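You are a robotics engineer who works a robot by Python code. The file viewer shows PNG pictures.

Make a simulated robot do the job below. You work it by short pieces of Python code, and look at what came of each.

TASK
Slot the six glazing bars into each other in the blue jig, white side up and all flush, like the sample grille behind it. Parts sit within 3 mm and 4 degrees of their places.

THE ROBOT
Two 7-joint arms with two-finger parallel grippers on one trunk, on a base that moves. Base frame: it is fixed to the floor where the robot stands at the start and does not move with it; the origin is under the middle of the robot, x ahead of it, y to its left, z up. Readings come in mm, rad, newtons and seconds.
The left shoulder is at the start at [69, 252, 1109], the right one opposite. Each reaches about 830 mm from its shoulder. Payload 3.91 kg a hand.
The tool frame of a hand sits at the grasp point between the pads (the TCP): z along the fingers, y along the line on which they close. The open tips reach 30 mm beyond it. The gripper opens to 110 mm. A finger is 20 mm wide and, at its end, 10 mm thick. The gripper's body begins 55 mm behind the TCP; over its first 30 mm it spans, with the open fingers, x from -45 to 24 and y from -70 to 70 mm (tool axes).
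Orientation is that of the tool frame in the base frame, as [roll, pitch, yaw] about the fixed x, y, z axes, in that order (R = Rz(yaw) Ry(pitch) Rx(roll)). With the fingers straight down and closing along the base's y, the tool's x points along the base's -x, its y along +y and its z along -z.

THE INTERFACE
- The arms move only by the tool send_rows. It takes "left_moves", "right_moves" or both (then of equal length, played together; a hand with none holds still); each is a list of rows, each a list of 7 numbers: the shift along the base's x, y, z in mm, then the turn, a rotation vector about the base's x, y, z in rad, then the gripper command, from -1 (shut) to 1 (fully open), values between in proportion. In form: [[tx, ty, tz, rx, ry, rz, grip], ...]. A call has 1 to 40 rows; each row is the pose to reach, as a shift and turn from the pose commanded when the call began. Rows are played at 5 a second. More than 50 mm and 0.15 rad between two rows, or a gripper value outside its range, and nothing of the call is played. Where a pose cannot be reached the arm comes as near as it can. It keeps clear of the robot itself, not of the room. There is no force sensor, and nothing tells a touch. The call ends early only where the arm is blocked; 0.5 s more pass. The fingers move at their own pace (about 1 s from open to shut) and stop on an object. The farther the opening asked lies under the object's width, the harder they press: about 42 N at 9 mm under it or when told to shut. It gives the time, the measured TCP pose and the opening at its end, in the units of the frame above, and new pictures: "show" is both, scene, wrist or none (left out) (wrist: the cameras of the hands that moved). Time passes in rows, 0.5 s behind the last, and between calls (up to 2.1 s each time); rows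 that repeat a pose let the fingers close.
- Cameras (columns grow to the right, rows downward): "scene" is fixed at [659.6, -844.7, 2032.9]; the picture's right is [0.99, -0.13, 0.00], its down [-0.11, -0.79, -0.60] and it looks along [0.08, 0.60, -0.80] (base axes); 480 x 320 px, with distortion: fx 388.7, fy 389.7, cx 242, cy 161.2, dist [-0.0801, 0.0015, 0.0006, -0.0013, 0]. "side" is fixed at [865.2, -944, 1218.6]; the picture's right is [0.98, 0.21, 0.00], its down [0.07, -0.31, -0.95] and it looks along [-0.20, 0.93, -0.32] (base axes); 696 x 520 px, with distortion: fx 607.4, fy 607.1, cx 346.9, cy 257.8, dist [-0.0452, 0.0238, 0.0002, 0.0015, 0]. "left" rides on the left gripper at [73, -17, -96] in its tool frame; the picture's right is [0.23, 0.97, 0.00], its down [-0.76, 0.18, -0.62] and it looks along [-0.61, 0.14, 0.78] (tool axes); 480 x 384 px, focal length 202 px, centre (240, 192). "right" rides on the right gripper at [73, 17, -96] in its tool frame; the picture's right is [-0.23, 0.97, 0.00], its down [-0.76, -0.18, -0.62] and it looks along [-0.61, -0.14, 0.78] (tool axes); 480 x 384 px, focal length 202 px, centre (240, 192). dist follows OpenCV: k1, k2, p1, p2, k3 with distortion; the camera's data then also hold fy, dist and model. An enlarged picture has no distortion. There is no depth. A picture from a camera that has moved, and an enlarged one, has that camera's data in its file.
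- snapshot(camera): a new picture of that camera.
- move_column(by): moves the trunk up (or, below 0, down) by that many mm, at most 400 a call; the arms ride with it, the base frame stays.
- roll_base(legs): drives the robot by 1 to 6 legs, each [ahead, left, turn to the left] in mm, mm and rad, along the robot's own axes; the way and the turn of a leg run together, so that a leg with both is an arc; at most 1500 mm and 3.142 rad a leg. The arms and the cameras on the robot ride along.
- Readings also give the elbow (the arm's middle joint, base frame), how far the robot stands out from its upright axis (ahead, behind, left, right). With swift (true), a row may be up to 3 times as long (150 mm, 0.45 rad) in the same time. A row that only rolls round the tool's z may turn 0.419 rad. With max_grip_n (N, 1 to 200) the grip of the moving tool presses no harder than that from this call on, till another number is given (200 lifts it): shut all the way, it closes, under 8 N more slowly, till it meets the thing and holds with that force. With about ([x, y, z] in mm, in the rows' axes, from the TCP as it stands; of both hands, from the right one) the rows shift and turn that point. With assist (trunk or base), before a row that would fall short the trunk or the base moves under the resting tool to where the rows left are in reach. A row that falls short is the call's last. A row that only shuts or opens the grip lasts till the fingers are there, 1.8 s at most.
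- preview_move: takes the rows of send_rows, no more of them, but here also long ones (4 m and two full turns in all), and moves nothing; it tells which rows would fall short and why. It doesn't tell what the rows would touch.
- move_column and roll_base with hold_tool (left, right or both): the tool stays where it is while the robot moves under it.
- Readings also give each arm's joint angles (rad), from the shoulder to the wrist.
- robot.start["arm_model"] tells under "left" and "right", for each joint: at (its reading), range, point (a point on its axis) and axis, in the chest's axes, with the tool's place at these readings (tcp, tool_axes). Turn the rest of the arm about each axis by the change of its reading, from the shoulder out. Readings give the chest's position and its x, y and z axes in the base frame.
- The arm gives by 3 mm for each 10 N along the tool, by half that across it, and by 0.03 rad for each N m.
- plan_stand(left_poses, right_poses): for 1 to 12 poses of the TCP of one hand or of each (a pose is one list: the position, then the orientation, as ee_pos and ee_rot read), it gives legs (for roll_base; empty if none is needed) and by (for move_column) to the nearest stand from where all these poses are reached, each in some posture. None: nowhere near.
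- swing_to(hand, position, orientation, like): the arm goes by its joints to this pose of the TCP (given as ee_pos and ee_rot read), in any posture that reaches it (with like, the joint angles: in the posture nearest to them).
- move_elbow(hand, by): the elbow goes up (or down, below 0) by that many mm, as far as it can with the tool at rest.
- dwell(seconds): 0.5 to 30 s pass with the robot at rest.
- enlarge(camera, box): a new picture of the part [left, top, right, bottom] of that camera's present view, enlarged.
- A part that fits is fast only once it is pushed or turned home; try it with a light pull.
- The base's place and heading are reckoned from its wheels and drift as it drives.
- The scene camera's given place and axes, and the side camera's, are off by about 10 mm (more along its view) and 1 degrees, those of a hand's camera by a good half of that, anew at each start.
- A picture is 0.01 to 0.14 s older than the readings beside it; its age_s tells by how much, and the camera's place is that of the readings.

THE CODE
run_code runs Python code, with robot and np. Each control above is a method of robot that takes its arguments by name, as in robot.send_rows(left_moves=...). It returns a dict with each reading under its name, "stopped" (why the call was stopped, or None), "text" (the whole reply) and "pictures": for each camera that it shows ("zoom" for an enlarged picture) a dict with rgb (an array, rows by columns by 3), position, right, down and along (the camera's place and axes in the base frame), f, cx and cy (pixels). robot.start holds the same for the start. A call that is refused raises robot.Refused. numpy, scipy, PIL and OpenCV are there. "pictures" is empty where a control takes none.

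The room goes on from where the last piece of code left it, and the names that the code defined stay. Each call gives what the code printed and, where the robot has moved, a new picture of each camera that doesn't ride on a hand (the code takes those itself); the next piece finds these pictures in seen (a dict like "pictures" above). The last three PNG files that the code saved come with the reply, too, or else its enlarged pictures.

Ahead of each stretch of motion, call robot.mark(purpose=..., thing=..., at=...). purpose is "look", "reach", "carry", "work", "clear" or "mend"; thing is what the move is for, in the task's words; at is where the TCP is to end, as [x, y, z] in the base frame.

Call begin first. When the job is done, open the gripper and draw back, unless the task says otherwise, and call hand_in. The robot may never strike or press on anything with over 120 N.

Request:
begin()

```text
The code runs in /workdir/runs/start0.
time_s: 0.0
left_ee_pos: [450.9, 198.1, 1186.3]
left_ee_rot: [3.142, 0.001, 3.141]
left_gripper_width: 110.1
left_joint angles: [2.524, 0.677, -1.339, 1.695, -1.124, 2.011, -1.981]
left_elbow: [316.6, 438.8, 1235.6]
right_ee_pos: [278.8, -110.5, 1143.1]
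right_ee_rot: [3.139, -0.001, -3.14]
right_gripper_width: 110.1
right_joint angles: [2.323, 0.452, -0.96, 2.225, -0.916, 1.957, -1.162]
right_elbow: [365.6, -374.6, 1198.7]
trunk travel left (down, up): [-373.0, 141.0]
robot x, y, heading: [1.4, 2.1, -0.001]
stands out: [499.0, 300.0, 511.0, 449.0]
chest position: [50.9, 0.8, 1118.0]
chest axes: [[0.8735, 0.0, -0.4867], [0.0, 1.0, 0.0], [0.4867, 0.0, 0.8735]]
at 0 s; pictures: scene, side
```

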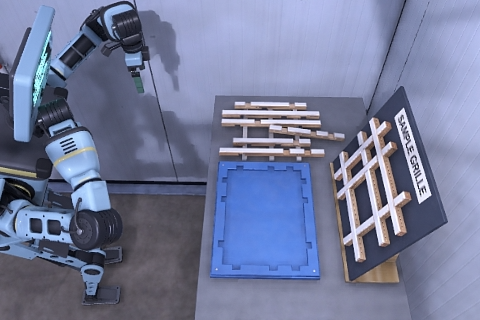

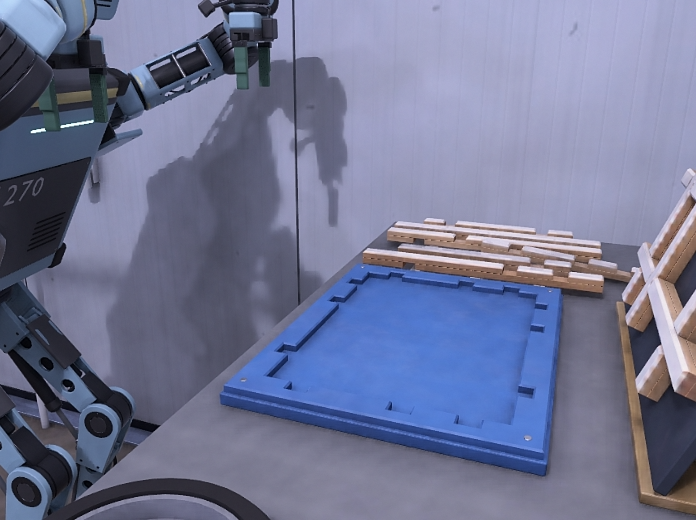

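```python
from PIL import Image
import cv2, json
def sv(rgb,name,scale=1):
    im=Image.fromarray(np.asarray(rgb).astype(np.uint8))
    if scale!=1: im=im.resize((int(im.width*scale),int(im.height*scale)),Image.LANCZOS)
    im.save(name)
print(robot.start.keys())
for k,v in robot.start['pictures'].items():
    print(k,{a:(b if a!='rgb' else b.shape) for a,b in v.items()})
z1=robot.enlarge(camera='scene',box=[205,85,355,185])
z2=robot.enlarge(camera='scene',box=[195,145,345,295])
z3=robot.enlarge(camera='scene',box=[320,80,460,290])
for z in (z1,z2,z3):
    print({a:(b if a!='rgb' else b.shape) for a,b in z['pictures']['zoom'].items()})
print(z1['text'])
print(robot.start['arm_model'])
```

```text
dict_keys(['stopped', 'text', 'time_s', 'left_ee_pos', 'left_ee_rot', 'left_gripper_width', 'left_joint angles', 'left_elbow', 'right_ee_pos', 'right_ee_rot', 'right_gripper_width', 'right_joint angles', 'right_elbow', 'trunk travel left (down, up)', 'robot x, y, heading', 'stands out', 'chest position', 'chest axes', 'pictures', 'arm_model'])
scene {'position': array([ 659.6, -844.7, 2032.9]), 'right': array([ 0.9912, -0.1322,  0.    ]), 'down': array([-0.1055, -0.7911, -0.6026]), 'along': array([ 0.0797,  0.5973, -0.7981]), 'f': 388.7, 'cx': 242.0, 'cy': 161.2, 'fy': 389.7, 'dist': array([-0.0801,  0.0015,  0.0006, -0.0013,  0.    ]), 'model': 'radial', 'age_s': 0.079, 'rgb': (320, 480, 3)}
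right {'position': array([ 205.6,  -93.6, 1240.1]), 'right': array([0.228 , 0.9737, 0.0021]), 'down': array([ 0.761 , -0.1796,  0.6234]), 'along': array([ 0.6073, -0.1405, -0.782 ]), 'f': 202.5, 'cx': 240.0, 'cy': 192.0, 'age_s': 0.074, 'rgb': (384, 480, 3)}
left {'position': array([ 378.7,  182. , 1280.5]), 'right': array([-2.280e-01,  9.736e-01, -4.000e-04]), 'down': array([0.7617, 0.1786, 0.6228]), 'along': array([ 0.6064,  0.1417, -0.7825]), 'f': 202.5, 'cx': 240.0, 'cy': 192.0, 'age_s': 0.076, 'rgb': (384, 480, 3)}
side {'position': array([ 865.2, -944. , 1218.6]), 'right': array([0.9778, 0.2097, 0.    ]), 'down': array([ 0.0665, -0.3102, -0.9483]), 'along': array([-0.1988,  0.9273, -0.3173]), 'f': 607.4, 'cx': 346.9, 'cy': 257.8, 'fy': 607.1, 'dist': array([-0.0452,  0.0238,  0.0002,  0.0015,  0.    ]), 'model': 'radial', 'age_s': 0.087, 'rgb': (520, 696, 3)}
{'position': array([ 659.6, -844.7, 2032.9]), 'right': array([ 0.9912, -0.1322,  0.    ]), 'down': array([-0.1055, -0.7911, -0.6026]), 'along': array([ 0.0797,  0.5973, -0.7981]), 'f': 1232.3, 'cx': 117.5, 'cy': 243.9, 'age_s': 0.079, 'rgb': (320, 480, 3)}
{'position': array([ 659.6, -844.7, 2032.9]), 'right': array([ 0.9912, -0.1322,  0.    ]), 'down': array([-0.1055, -0.7911, -0.6026]), 'along': array([ 0.0797,  0.5973, -0.7981]), 'f': 819.3, 'cx': 179.4, 'cy': 34.1, 'age_s': 0.079, 'rgb': (320, 480, 3)}
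{'position': array([ 659.6, -844.7, 2032.9]), 'right': array([ 0.9912, -0.1322,  0.    ]), 'down': array([-0.1055, -0.7911, -0.6026]), 'along': array([ 0.0797,  0.5973, -0.7981]), 'f': 572.8, 'cx': 103.9, 'cy': 123.3, 'age_s': 0.079, 'rgb': (320, 480, 3)}
3.17 times; it has an f, cx and cy of its own
{'left': {'at': [2.5241, 0.67666, -1.33867, 1.69437, -1.12469, 2.00992, -1.98095], 'range': [[-1.15192, 2.96706], [-0.40143, 2.56563], [-2.56563, 2.56563], [0.03491, 2.51327], [-2.86234, 2.86234], [-2.00713, 2.00713], [-3.00197, 3.00197]], 'point': [[20.0, 182.0, 0.0], [20.0, 252.0, 0.0], [65.1, 314.5, 63.5], [175.2, 437.7, 230.5], [199.9, 371.9, 305.5], [222.5, 198.5, 419.7], [249.3, 198.5, 371.7]], 'axis': [[0.0, -1.0, 0.0], [-0.8154, 0.0, 0.5789], [-0.4514, -0.6263, -0.6357], [0.8769, -0.1794, -0.446], [-0.1084, 0.8301, -0.5469], [0.8008, 0.3989, 0.4468], [-0.4871, -0.0003, 0.8733]], 'slides': [False, False, False, False, False, False, False], 'tcp': [315.1, 198.5, 253.8], 'tool_axes': [[-0.8733, -0.0001, -0.4871], [-0.0003, 1.0, 0.0003], [0.4871, 0.0003, -0.8733]]}, 'right': {'at': [2.32338, 0.45134, -0.95958, 2.22547, -0.9163, 1.95686, -1.16291], 'range': [[-1.15192, 2.96706], [-0.40143, 2.56563], [-2.56563, 2.56563], [0.03491, 2.51327], [-2.86234, 2.86234], [-2.00713, 2.00713], [-3.00197, 3.00197]], 'point': [[20.0, -182.0, 0.0], [20.0, -252.0, 0.0], [85.6, -295.5, 61.4], [234.6, -375.1, 224.6], [198.3, -288.4, 266.2], [93.0, -110.8, 297.9], [119.8, -110.7, 249.8]], 'axis': [[0.0, -1.0, 0.0], [0.6835, 0.0, -0.7299], [0.6568, -0.4362, 0.6151], [-0.7425, -0.5164, 0.4267], [-0.5042, 0.8502, 0.1515], [-0.8019, -0.3958, -0.4476], [0.4869, 0.0014, -0.8735]], 'slides': [False, False, False, False, False, False, False], 'tcp': [185.5, -110.5, 131.9], 'tool_axes': [[-0.8735, 0.0008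, -0.4869], [0.0, 1.0, 0.0017], [0.4869, 0.0014, -0.8735]]}}
at 0 s; pictures: 002_zoom.png, 003_zoom.png, 004_zoom.png
```

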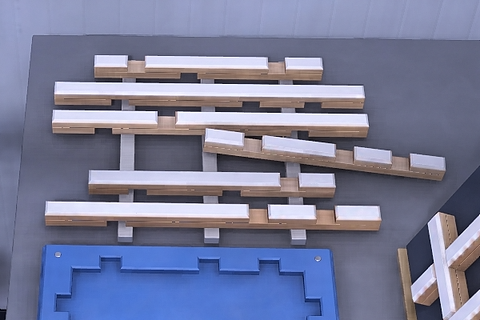

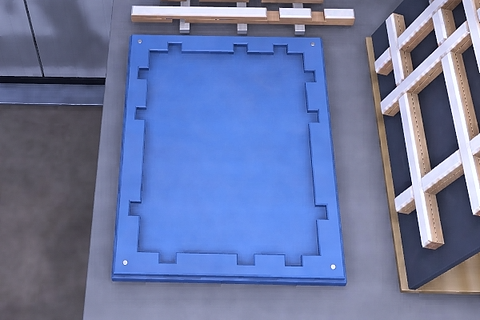

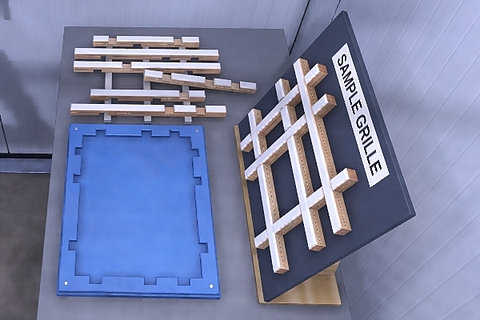

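```python
def zoom(cam,box,name=None,scale=2):
    z=robot.enlarge(camera=cam,box=box)['pictures']['zoom']
    if name: sv(z['rgb'],name,scale)
    return z
Z={}
Z['a']=zoom('scene',[212,92,292,145],'a.png')
Z['b']=zoom('scene',[270,92,350,145],'b.png')
Z['c']=zoom('scene',[212,120,292,173],'c.png')
```

```text
at 0 s; pictures: a.png, b.png, c.png
```

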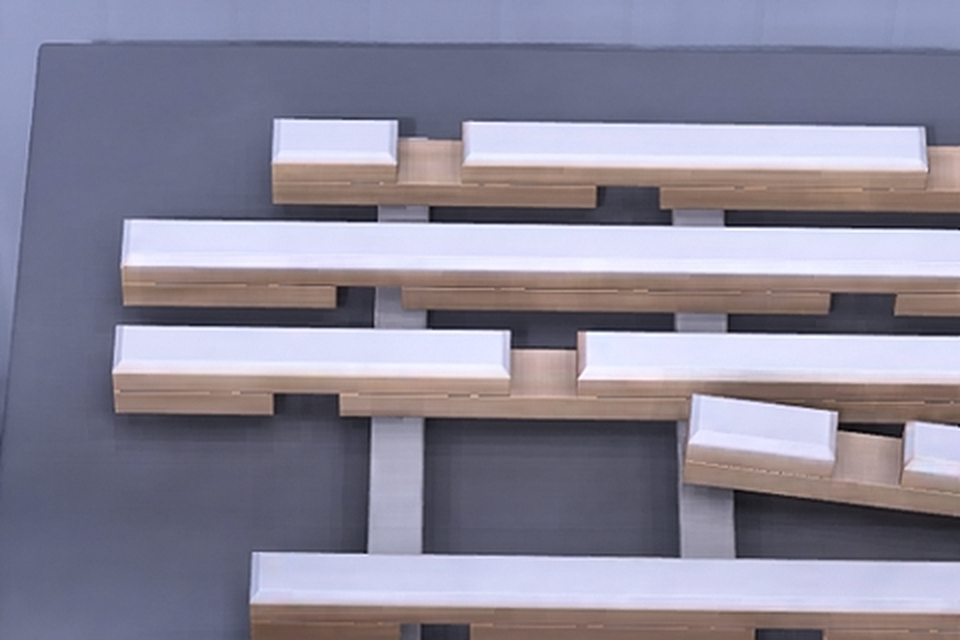

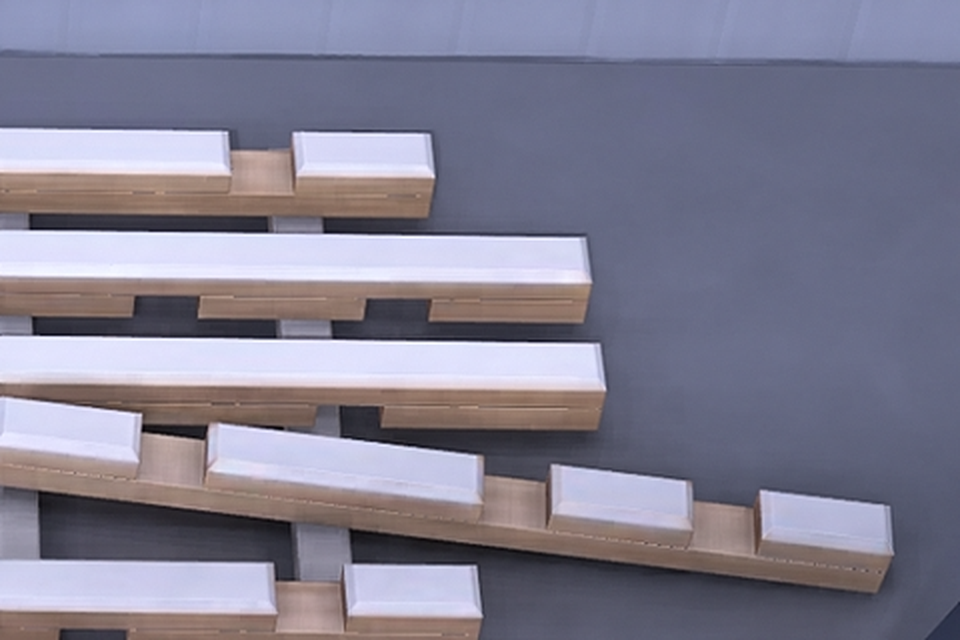

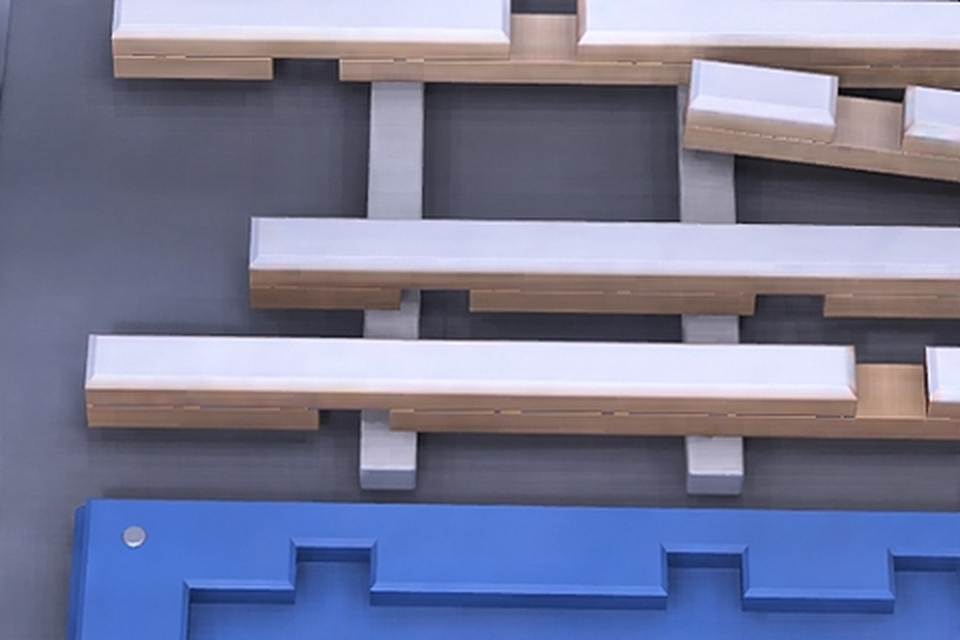

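```python
Z['d']=zoom('scene',[270,120,350,173],'d.png')
Z['e']=zoom('side',[355,200,505,312],'e.png',1.5)
Z['f']=zoom('side',[490,200,640,312],'f.png',1.5)
```

```text
at 0 s; pictures: d.png, e.png, f.png
```

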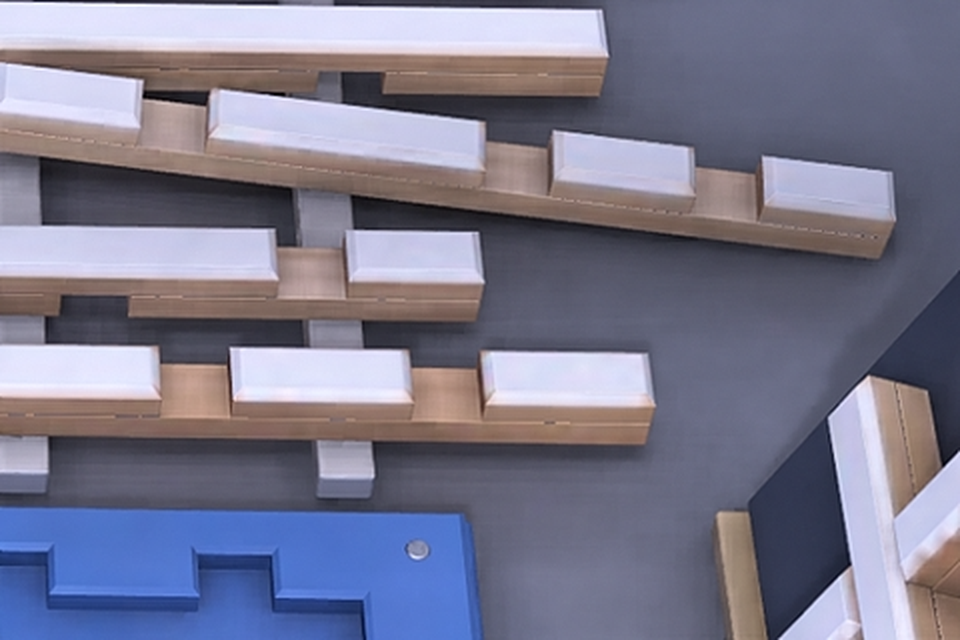

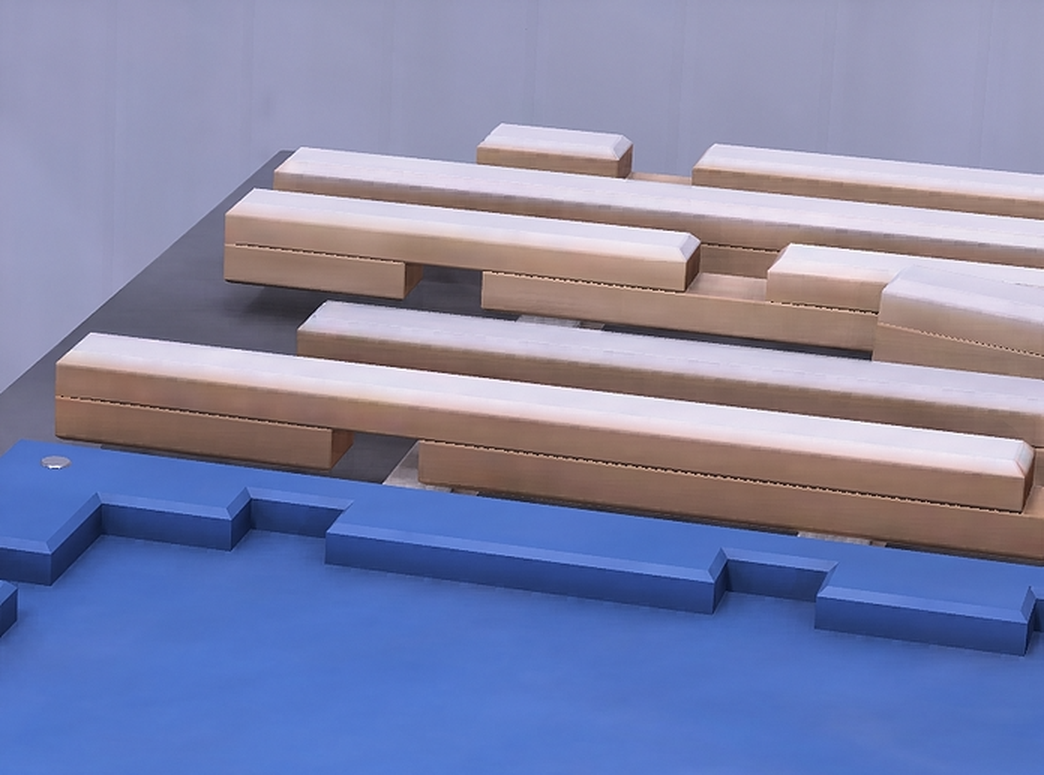

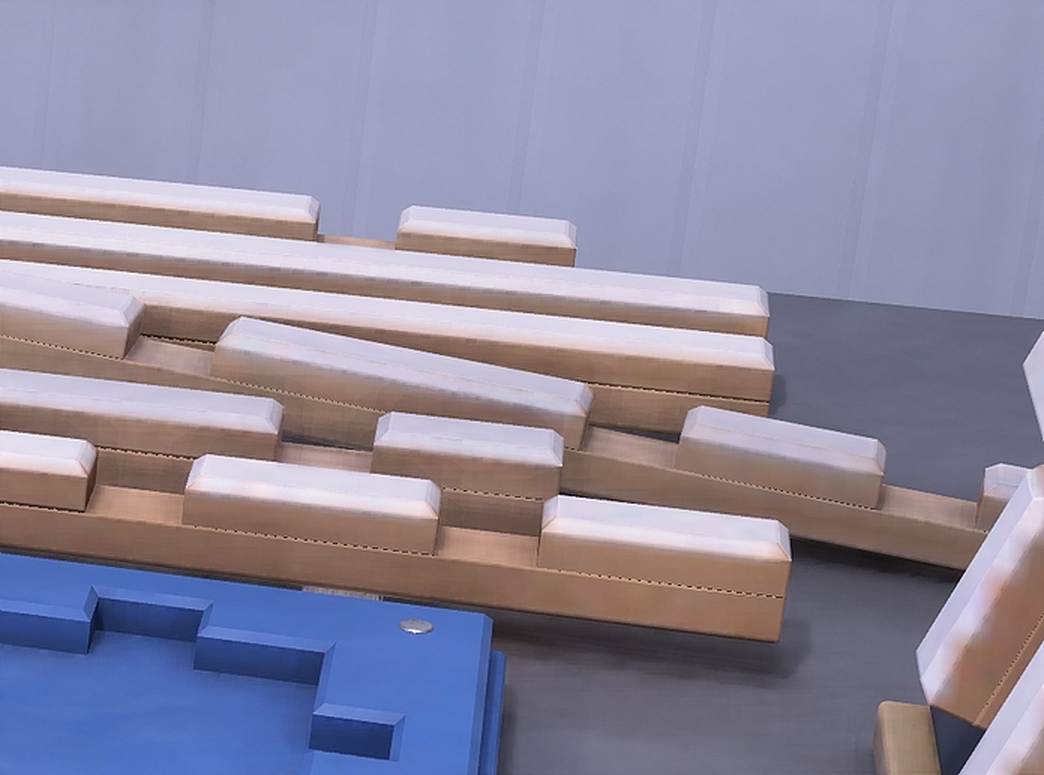

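```python
Z['g']=zoom('scene',[205,155,325,235],'g.png')
Z['h']=zoom('scene',[205,208,325,288],'h.png')
Z['i']=zoom('scene',[325,110,425,270],'i.png',3)
```

```text
at 0 s; pictures: g.png, h.png, i.png
```

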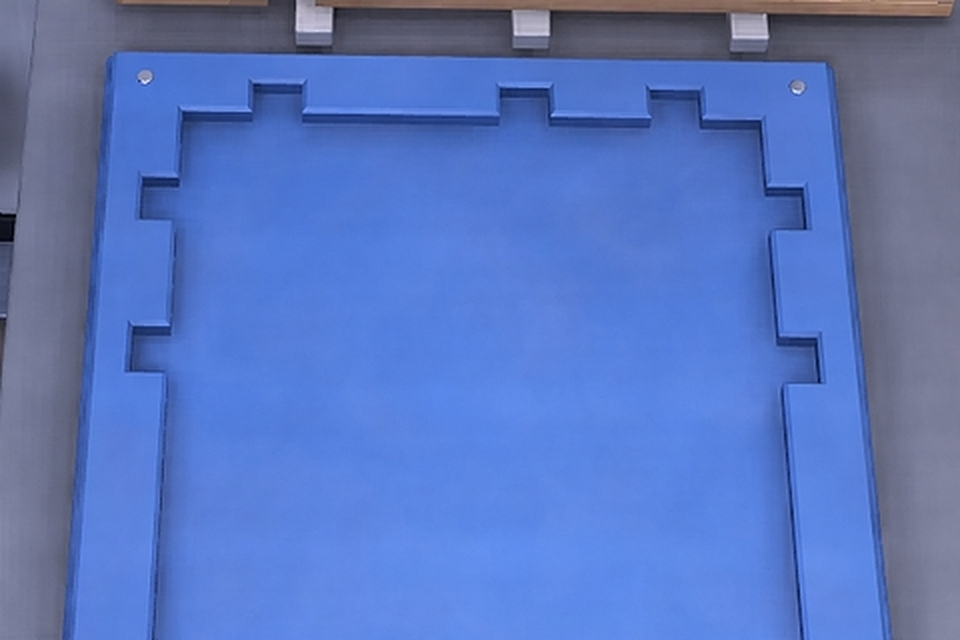

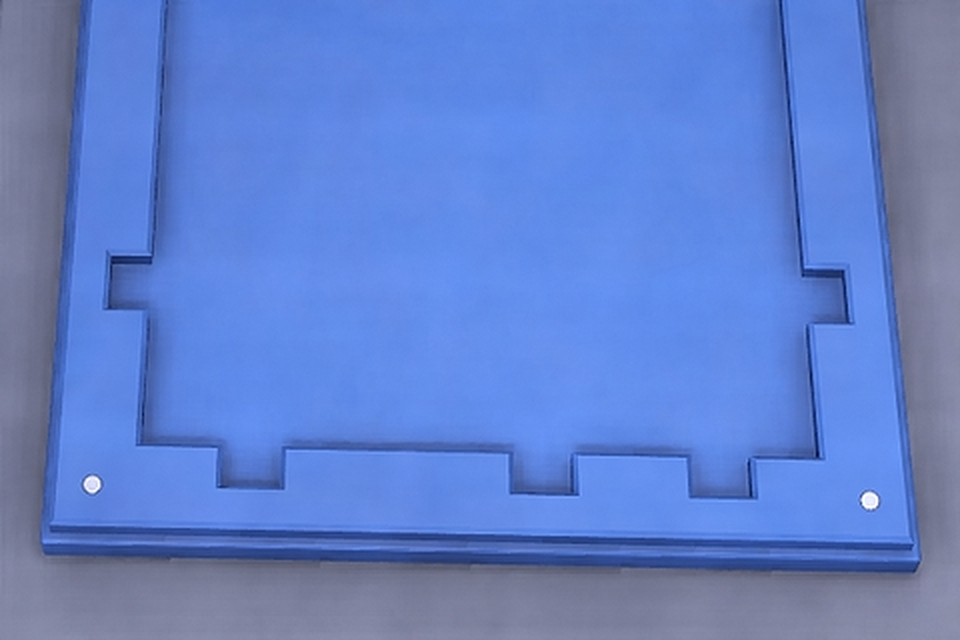

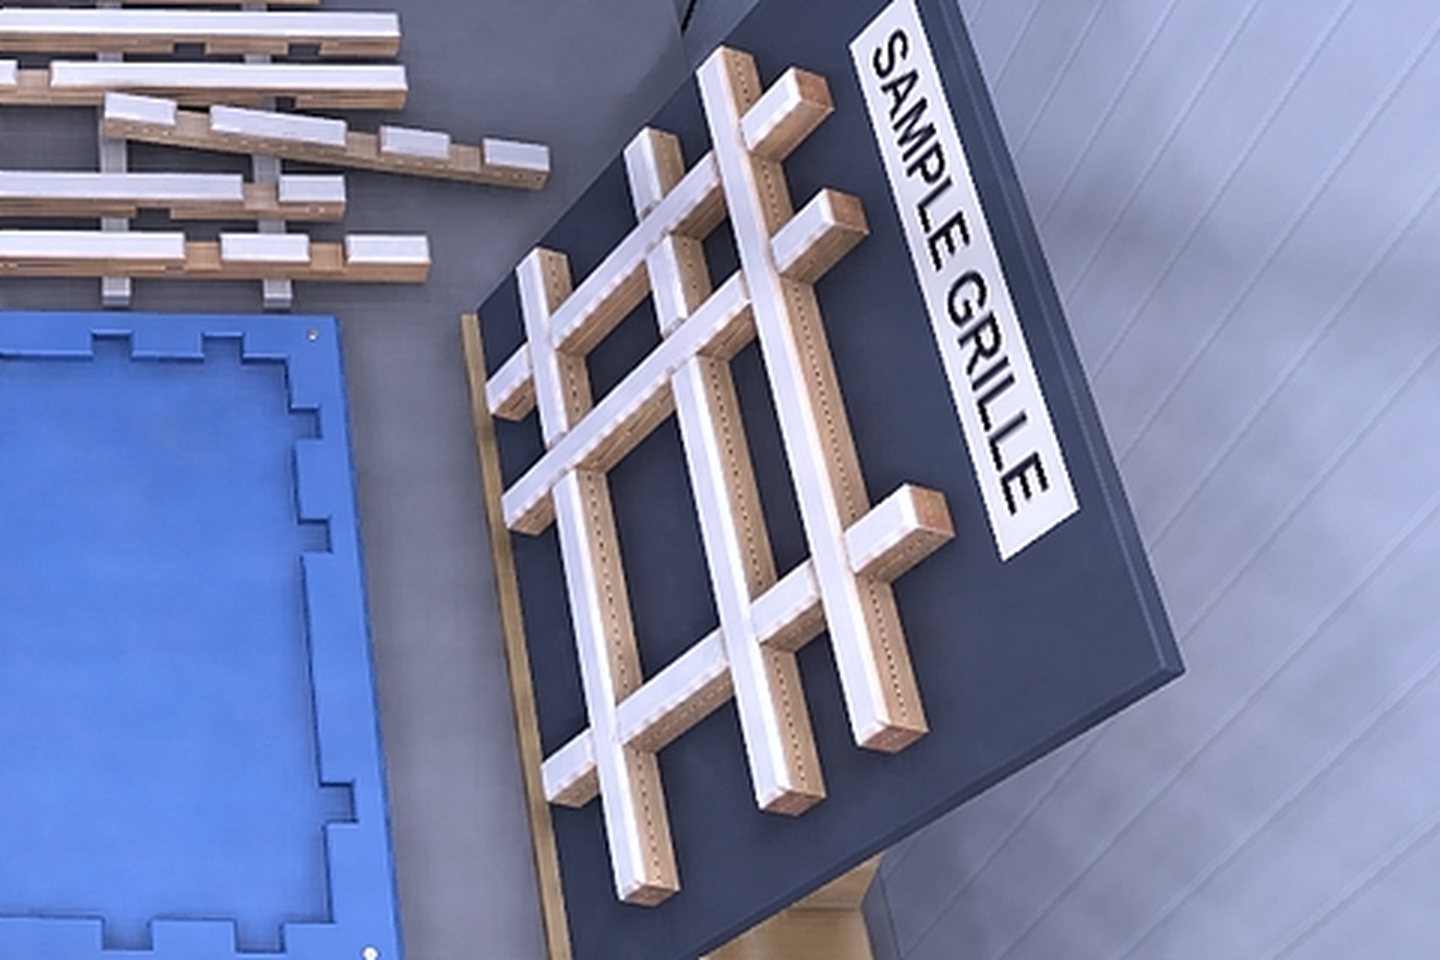

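```python
Z['j']=zoom('side',[210,250,570,490],'j.png',1.5)
sv(robot.start['pictures']['left']['rgb'],'l.png',2)
sv(robot.start['pictures']['right']['rgb'],'r.png',2)
```

```text
at 0 s; pictures: j.png, l.png, r.png
```

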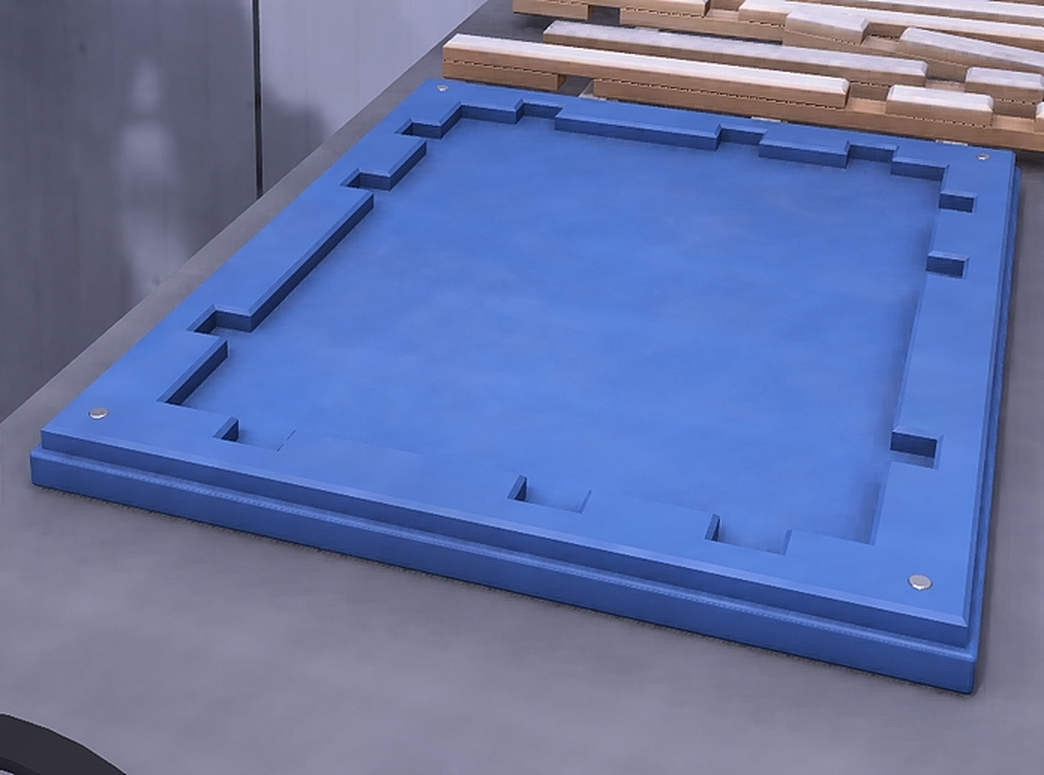

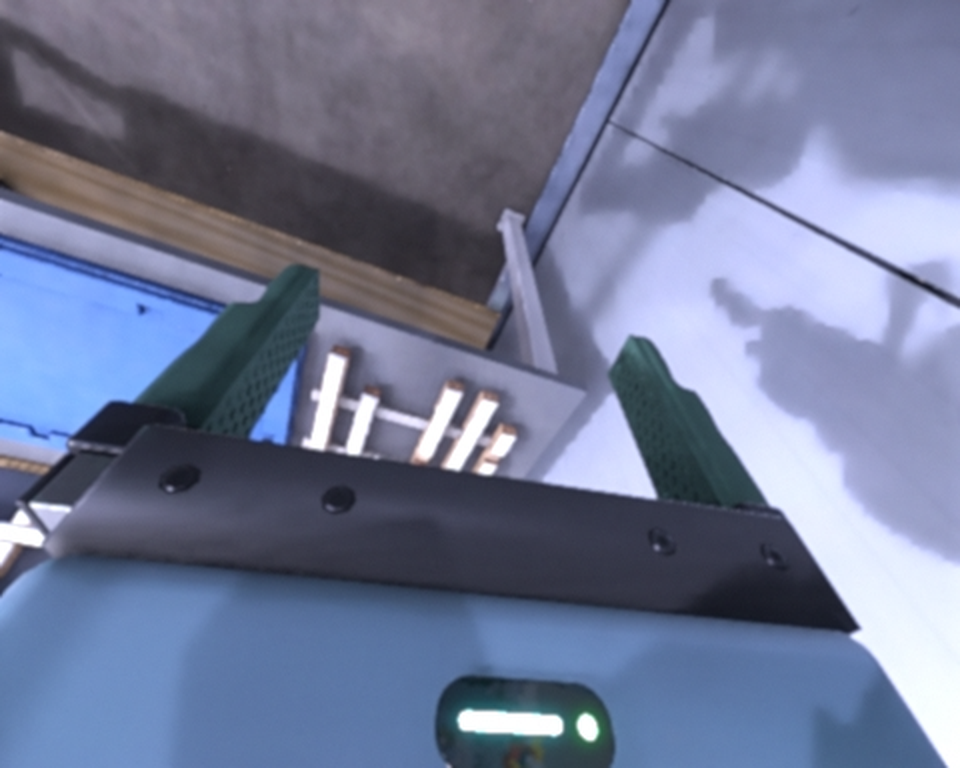

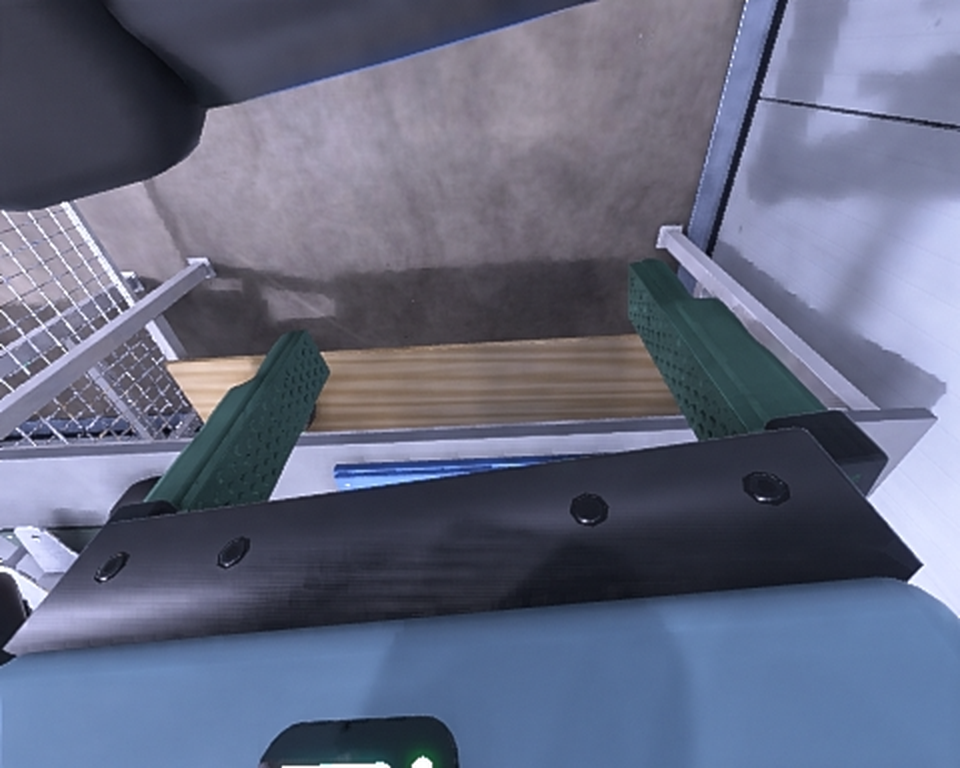

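```python
from scipy.spatial.transform import Rotation as Rot
from scipy.optimize import least_squares
np.set_printoptions(precision=2,suppress=True,linewidth=160)
def ray(c,u,v,s=1):
    u=(u+0.5)/s-0.5; v=(v+0.5)/s-0.5
    d=c['right']*(u-c['cx'])/c['f']+c['down']*(v-c['cy'])/c.get('fy',c['f'])+c['along']
    return np.array(c['position'],float),d/np.linalg.norm(d)
def tri(rs):
    A=np.zeros((3,3));b=np.zeros(3)
    for o,d in rs:
        M=np.eye(3)-np.outer(d,d);A+=M;b+=M@o
    p=np.linalg.solve(A,b)
    return p,[np.linalg.norm(np.cross(p-o,d)) for o,d in rs]
def onz(r,z):
    o,d=r; return o+d*(z-o[2])/d[2]
for a,b in [(('g',145,77),(442,88)),(('g',797,87),(982,157)),(('h',92,484),(97,413)),(('h',869,500),(919,581))]:
    print(tri([ray(Z[a[0]],a[1],a[2],2),ray(Z['j'],*b,1.5)]))
# bar corners
print('bar6 left bottom front',tri([ray(Z['c'],87,427,2),ray(Z['e'],55,437,1.5)]))
print('bar6 right bottom front',tri([ray(Z['d'],646,444,2),ray(Z['f'],779,641,1.5)]))
print('bar6 right top front',tri([ray(Z['d'],655,407,2),ray(Z['f'],791,562,1.5)]))
print('bar6 left top front',tri([ray(Z['c'],85,389,2),ray(Z['e'],55,364,1.5)]))
print('bar3 left bottom front',tri([ray(Z['c'],114,77,2),ray(Z['e'],224,280,1.5)]))
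print('bar3 left top front',tri([ray(Z['c'],112,39,2),ray(Z['e'],225,213,1.5)]))
print('bar1 left top front',tri([ray(Z['a'],272,164,2),ray(Z['e'],477,146,1.5)]))
print('bar1 right top front',tri([ray(Z['b'],436,178,2),ray(Z['f'],576,248,1.5)]))
```

```text
(array([695.87,   7.57, 881.34]), [np.float64(8.009861430050462), np.float64(8.009861430050464)])
(array([995.13, -33.4 , 877.94]), [np.float64(7.3772406119438845), np.float64(7.377240611943668)])
(array([ 635.2 , -388.15,  881.12]), [np.float64(6.772327487991443), np.float64(6.772327487991562)])
(array([ 934.98, -429.94,  876.96]), [np.float64(5.223995520702446), np.float64(5.223995520702763)])
bar6 left bottom front (array([686.12,  61.48, 869.25]), [np.float64(8.085755169638983), np.float64(8.085755169639093)])
bar6 right bottom front (array([1080.83,    7.26,  865.89]), [np.float64(7.69678337628216), np.float64(7.6967833762819415)])
bar6 right top front (array([1080.7 ,    7.32,  885.09]), [np.float64(7.420946025830108), np.float64(7.420946025830209)])
bar6 left top front (array([686.22,  60.94, 889.2 ]), [np.float64(8.24787879102653), np.float64(8.24787879102654)])
bar3 left bottom front (array([708.75, 208.36, 869.49]), [np.float64(8.859584210767563), np.float64(8.859584210767741)])
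bar3 left top front (array([708.82, 206.72, 890.03]), [np.float64(8.820263127294153), np.float64(8.820263127294167)])
bar1 left top front (array([772.82, 298.05, 889.54]), [np.float64(9.172651412019288), np.float64(9.172651412019308)])
bar1 right top front (array([1068.25,  258.36,  886.74]), [np.float64(8.859457063653114), np.float64(8.859457063653597)])
at 0 s; pictures: none, as the robot has not moved
```

```python
def undist(c,u,v):
    K=np.array([[c['f'],0,c['cx']],[0,c['fy'],c['cy']],[0,0,1]])
    x,y=cv2.undistortPoints(np.array([[[u,v]]],float),K,c['dist'])[0,0]
    d=c['right']*x+c['down']*y+c['along']; return np.array(c['position'],float),d/np.linalg.norm(d)
sc=robot.start['pictures']['scene']; sd=robot.start['pictures']['side']
for n,p,z in [('table far left corner',(215,96),855),('table far right',(363,97),855),('table front near',(195,319),855),('table right near',(411,319),855),('wall floor',(60,190),0),('wall floor',(203,195),0),('toe R',(120,297),20),('toe L',(122,255),20)]:
    print(n,onz(undist(sc,*p),z))
Z['k']=zoom('scene',[0,0,240,320],'k.png',3)
Z['m']=zoom('side',[0,0,696,520],'m.png',1.5)
Z['n']=zoom('side',[0,0,300,225],'n.png',1.5)
```

```text
table far left corner [707.61 404.57 855.  ]
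table far right [1350.97  316.08  855.  ]
table front near [ 563.94 -519.39  855.  ]
table right near [1199.03 -611.64  855.  ]
wall floor [-304.97  603.73    0.  ]
wall floor [590.3 450.7   0. ]
toe R [ 114.74 -130.03   20.  ]
toe L [115.64 105.58  20.  ]
at 0 s; pictures: k.png, m.png, n.png
```

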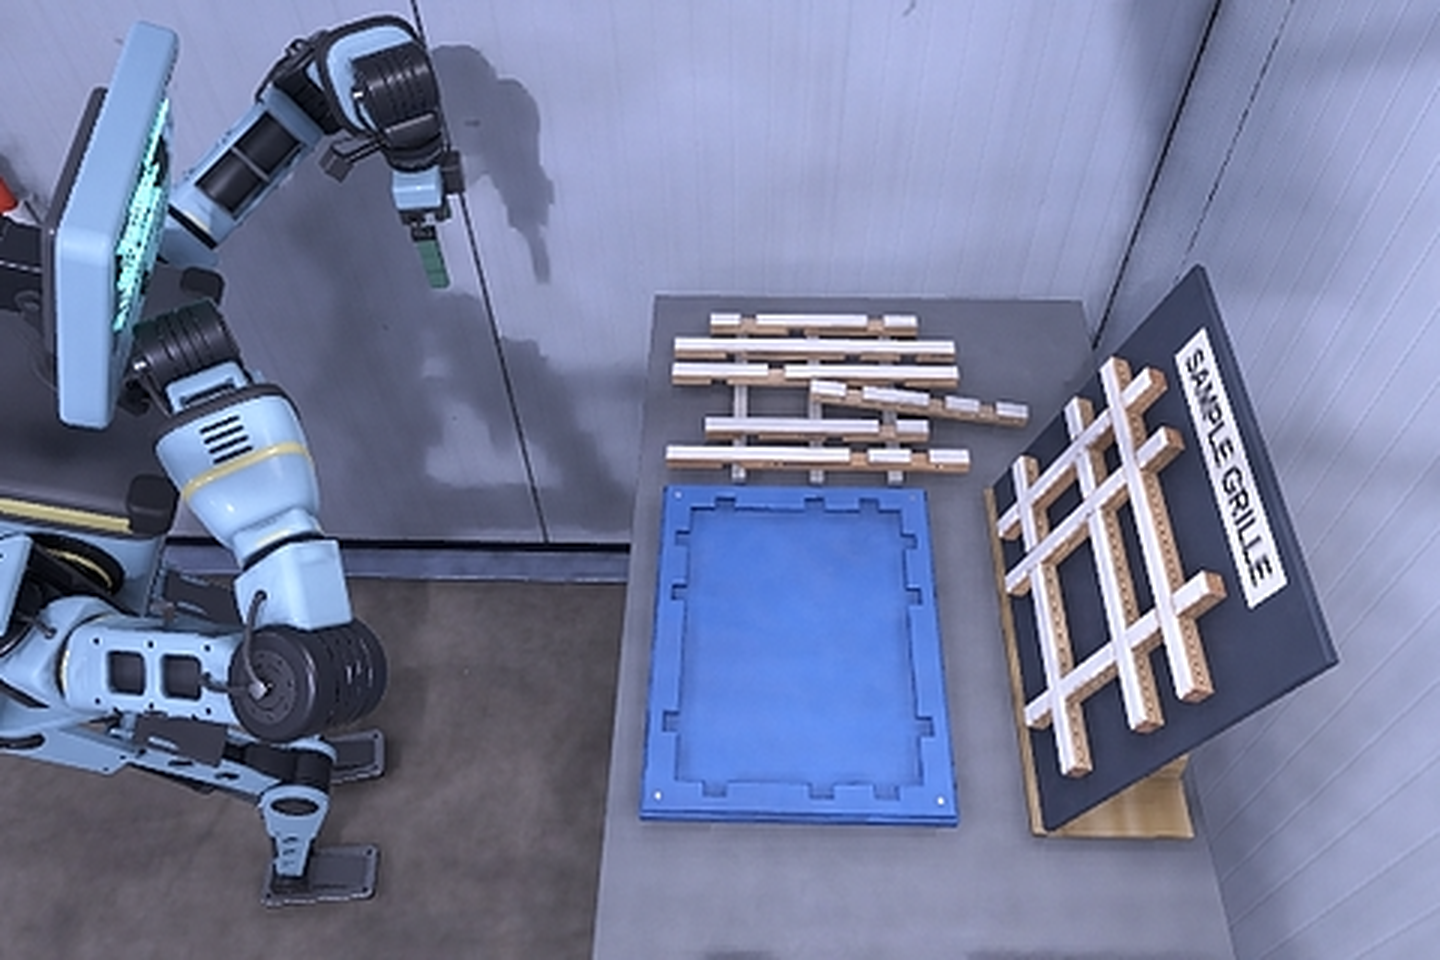

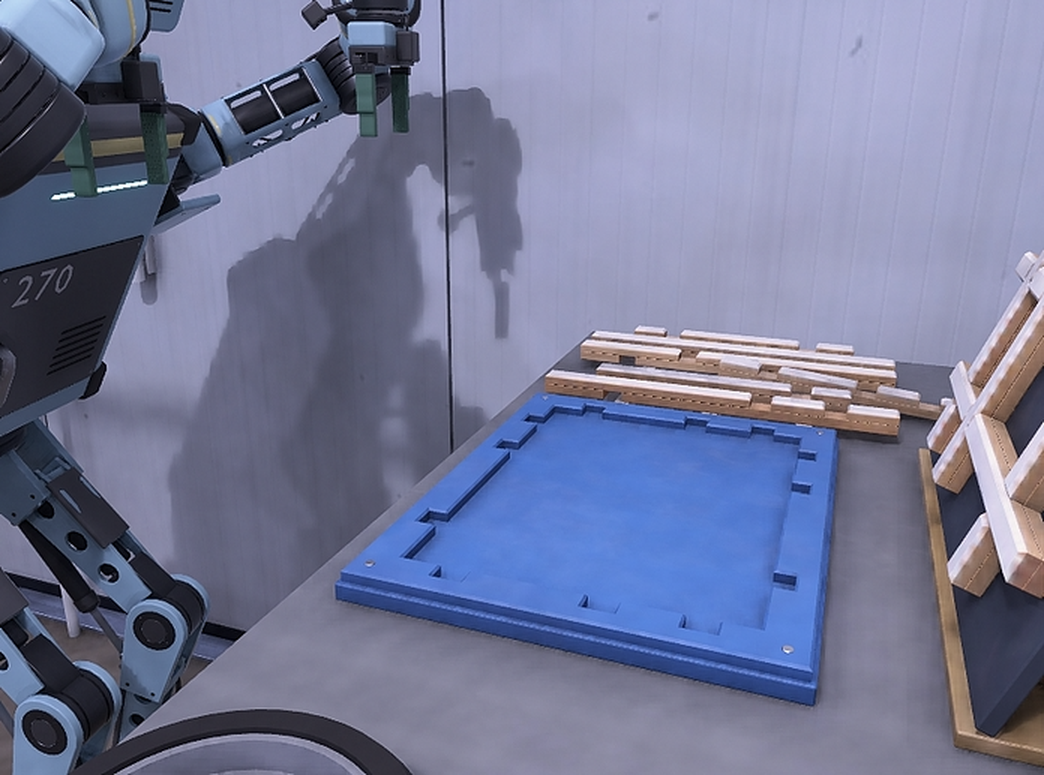

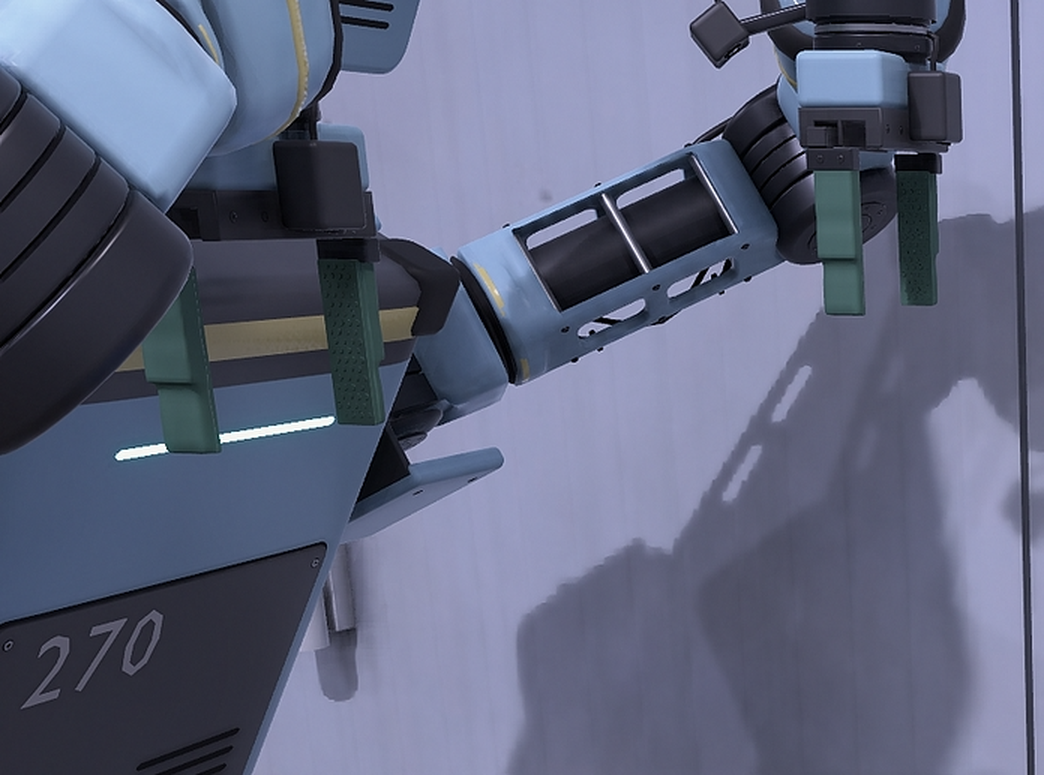

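```python
rc=robot.start['pictures']['right']
for n,p in [('table right leg',(200,268)),('left leg',(670,237)),('fence foot',(130,280)),('fence foot2',(0,330)),('wall floor',(705,230)),('wall floor',(745,0))]:
    print(n,onz(ray(rc,*p,2),0))
print('table left corner', onz(ray(rc,935,410,2),855), 'edge',onz(ray(rc,0,448,2),855))
Z['o']=zoom('right',[0,170,200,330],'o.png',2)
AM=robot.start['arm_model']
def fk(hand,q,chest_p,chest_R):
    m=AM[hand]; R=np.eye(3); t=np.zeros(3); pts=[]
    for i in range(7):
        p=np.array(m['point'][i]);a=np.array(m['axis'][i]);a=a/np.linalg.norm(a)
        pts.append(chest_R@(R@p+t)+chest_p)
        Ri=Rot.from_rotvec(a*(q[i]-m['at'][i])).as_matrix()
        t=R@(p-Ri@p)+t; R=R@Ri
    return chest_R@(R@np.array(m['tcp'])+t)+chest_p, chest_R@R@np.array(m['tool_axes']).T, np.array(pts)
cp0=np.array(robot.start['chest position']); cR0=np.array(robot.start['chest axes']).T
print(fk('left',AM['left']['at'],cp0,cR0))
def Rdown(psi): return Rot.from_euler('xyz',[np.pi,0,np.pi+psi]).as_matrix()
def ik(hand,p,R,cp,cR,q0,w=0.3):
    rg=np.array(AM[hand]['range']);q0=np.clip(q0,rg[:,0]+1e-3,rg[:,1]-1e-3)
    def f(q):
        a,b,_=fk(hand,q,cp,cR)
        return np.r_[a-p,200*Rot.from_matrix(b@R.T).as_rotvec(),w*(q-q0)]
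    s=least_squares(f,q0,bounds=(rg[:,0],rg[:,1]))
    return s.x,np.linalg.norm(s.fun[:6])
def stand(x,y,h):
    Rz=Rot.from_euler('z',h).as_matrix()
    return Rz@(cp0-[1.4,2.1,0])+[x,y,0],Rz@cR0
D=np.radians
poses=[('p4',(1010,140,905),-12),('s1',(790,-333,905),-8),('p6',(885,45,905),-8),('l2',(842,-218,905),82),('p1',(915,290,905),-8),('s3',(825,-85,905),172),('s3b',(825,-85,905),-188),('p1b',(915,290,905),172),('p1c',(915,290,905),-188),('p3',(905,192,905),-8),('l1',(728,-203,905),-98),('l3',(910,-228,905),82)]
cp,cR=stand(340,-270,D(-8))
for n,p,a in poses:
    q=np.array(AM['left']['at'])
    for aa in np.linspace(0,a,5):
        q,e=ik('left',np.array(p,float),Rdown(D(aa)),cp,cR,q)
    print(n,a,q,round(e,1),fk('left',q,cp,cR)[2][3])
```

```text
table right leg [  502.47 -1076.65     0.  ]
left leg [742.98 374.49   0.  ]
fence foot [  486.03 -1323.41     0.  ]
fence foot2 [  540.32 -1909.45     0.  ]
wall floor [745.37 475.84   0.  ]
wall floor [236.07 508.09   0.  ]
table left corner [679.48 395.79 855.  ] edge [ 461.37 -835.97  855.  ]
(array([ 449.66,  199.3 , 1186.34]), array([[-1., -0.,  0.],
       [-0.,  1.,  0.],
       [-0.,  0., -1.]]), array([[  68.37,  182.8 , 1108.27],
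       [  68.37,  252.8 , 1108.27],
       [ 138.67,  315.3 , 1141.78],
       [ 316.12,  438.5 , 1234.07],
       [ 374.2 ,  372.7 , 1287.56],
       [ 449.52,  199.3 , 1376.32],
       [ 449.57,  199.3 , 1321.35]]))
p4 -12 [ 2.1   0.94 -1.65  1.1  -1.57  1.49 -3.  ] 17.1 [ 694.    187.55 1110.  ]
s1 -8 [ 2.08  0.25 -1.61  1.73 -1.58  1.53 -1.66] 0.0 [ 775.34  -24.85 1106.4 ]
p6 -8 [ 2.1   1.15 -1.63  1.78 -1.57  1.52 -2.52] 0.0 [ 642.63  235.64 1109.27]
l2 82 [ 2.06  0.56 -1.59  1.81 -1.59  1.55 -0.32] 0.0 [ 756.87   78.56 1102.78]
p1 -8 [ 2.37  1.32 -2.    1.34 -1.57  1.41 -3.  ] 38.4 [ 590.98  267.09 1127.65]
s3 172 [ 2.06  0.96 -1.59  2.04 -1.6   1.55  1.07] 0.0 [ 689.79  192.27 1103.15]
s3b -188 [ 2.97 -0.24 -2.57  2.51 -2.28  0.76 -3.  ] 216.1 [ 646.69 -156.45 1340.09]
p1b 172 [ 2.18  1.27 -1.76  1.13 -1.51  1.5  -0.15] 0.0 [ 608.69  258.08 1114.99]
p1c -188 [ 1.91  0.86 -2.57  0.03 -2.86 -1.87 -3.  ] 251.9 [ 694.38  177.85 1045.39]
p3 -8 [ 2.11  1.29 -1.66  1.47 -1.56  1.52 -2.96] 0.0 [ 604.42  260.59 1109.94]
l1 -98 [ 2.31  0.59 -1.86  2.28 -1.57  1.34 -3.  ] 16.1 [ 747.12   89.99 1167.04]
l3 82 [ 2.08  0.46 -1.61  1.5  -1.57  1.53 -0.53] 0.0 [ 766.63   45.03 1107.72]
at 0 s; pictures: o.png
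```

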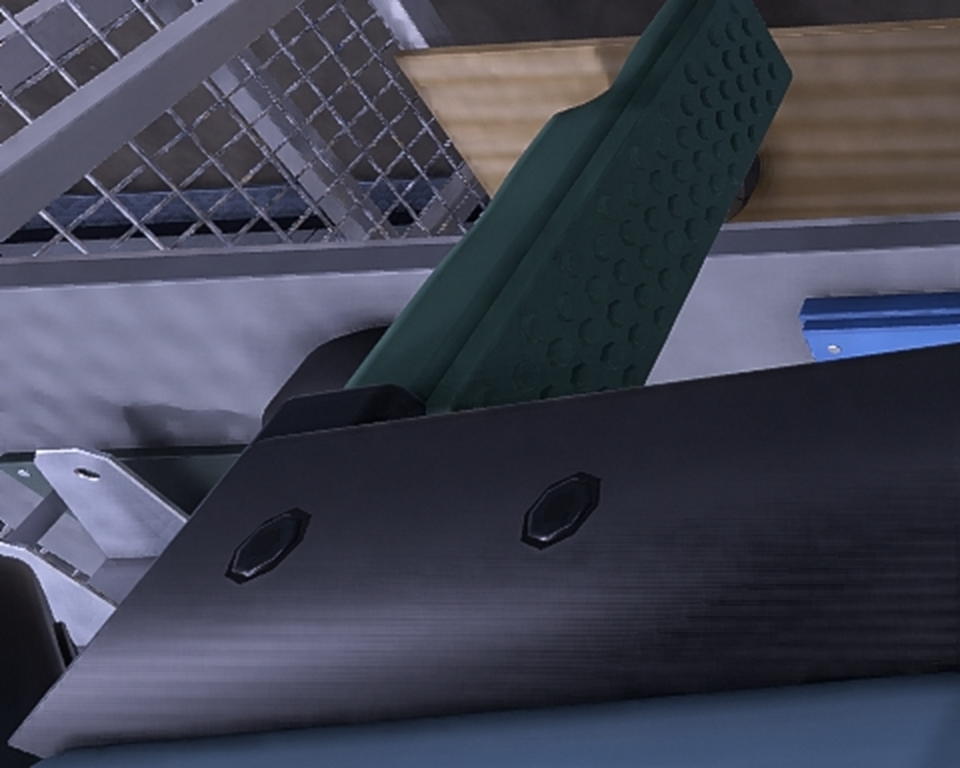

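```python
import time
SZ={'scene':(480,320),'side':(696,520),'left':(480,384),'right':(480,384)}
def mosaic(cam,box,zm=6.0,ov=0.12):
    W,H=SZ[cam]; tw,th=W/zm,H/zm
    nx=max(1,int(np.ceil((box[2]-box[0]-tw)/(tw*(1-ov))))+1); ny=max(1,int(np.ceil((box[3]-box[1]-th)/(th*(1-ov))))+1)
    tiles=[]
    for y in (np.linspace(box[1],box[3]-th,ny) if ny>1 else [(box[1]+box[3]-th)/2]):
        for x in (np.linspace(box[0],box[2]-tw,nx) if nx>1 else [(box[0]+box[2]-tw)/2]):
            x=min(max(x,0),W-tw);y=min(max(y,0),H-th)
            b=[int(round(x)),int(round(y)),int(round(x))+int(tw),int(round(y))+int(th)]
            tiles.append(robot.enlarge(camera=cam,box=b)['pictures']['zoom'])
    f=float(np.mean([t['f'] for t in tiles]))
    x0=min(-t['cx']/t['f'] for t in tiles)*f; x1=max((t['rgb'].shape[1]-t['cx'])/t['f'] for t in tiles)*f
    y0=min(-t['cy']/t['f'] for t in tiles)*f; y1=max((t['rgb'].shape[0]-t['cy'])/t['f'] for t in tiles)*f
    w,h=int(x1-x0),int(y1-y0); acc=np.zeros((h,w,3),np.float32); ws=np.zeros((h,w),np.float32)
    for t in tiles:
        s=f/t['f']; M=np.array([[s,0,-x0-s*t['cx']],[0,s,-y0-s*t['cy']]])
        hh,ww=t['rgb'].shape[:2]
        wt=np.minimum(np.minimum(np.arange(ww),np.arange(ww)[::-1])[None,:],np.minimum(np.arange(hh),np.arange(hh)[::-1])[:,None]).astype(np.float32)
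        wt=np.clip(wt-1.5,0,40)**2
        im=cv2.warpAffine(t['rgb'].astype(np.float32),M,(w,h),flags=cv2.INTER_CUBIC,borderMode=cv2.BORDER_REPLICATE); wt=cv2.warpAffine(wt,M,(w,h))
        acc+=im*wt[...,None]; ws+=wt
    out={k:tiles[0][k] for k in ('position','right','down','along')}
    out.update(f=f,cx=-x0,cy=-y0,rgb=np.clip(acc/np.maximum(ws,1e-6)[...,None],0,255).astype(np.uint8),cam=cam,n=len(tiles))
    return out
t=time.time()
M0={'scene':mosaic('scene',[200,92,355,290]),'side':mosaic('side',[210,205,640,490])}
print(time.time()-t,[(m['n'],m['rgb'].shape,m['f']) for m in M0.values()])
sv(M0['scene']['rgb'],'ms.png'); sv(M0['side']['rgb'],'md.png',0.6)
zl=zoom('left',[130,150,290,278],'zl.png',2)
```

```text
48.514512062072754 [(15, (1191, 935, 3), 2309.3266666666664), (20, (1710, 2585, 3), 3608.7599999999998)]
at 0 s; pictures: ms.png, md.png, zl.png
```

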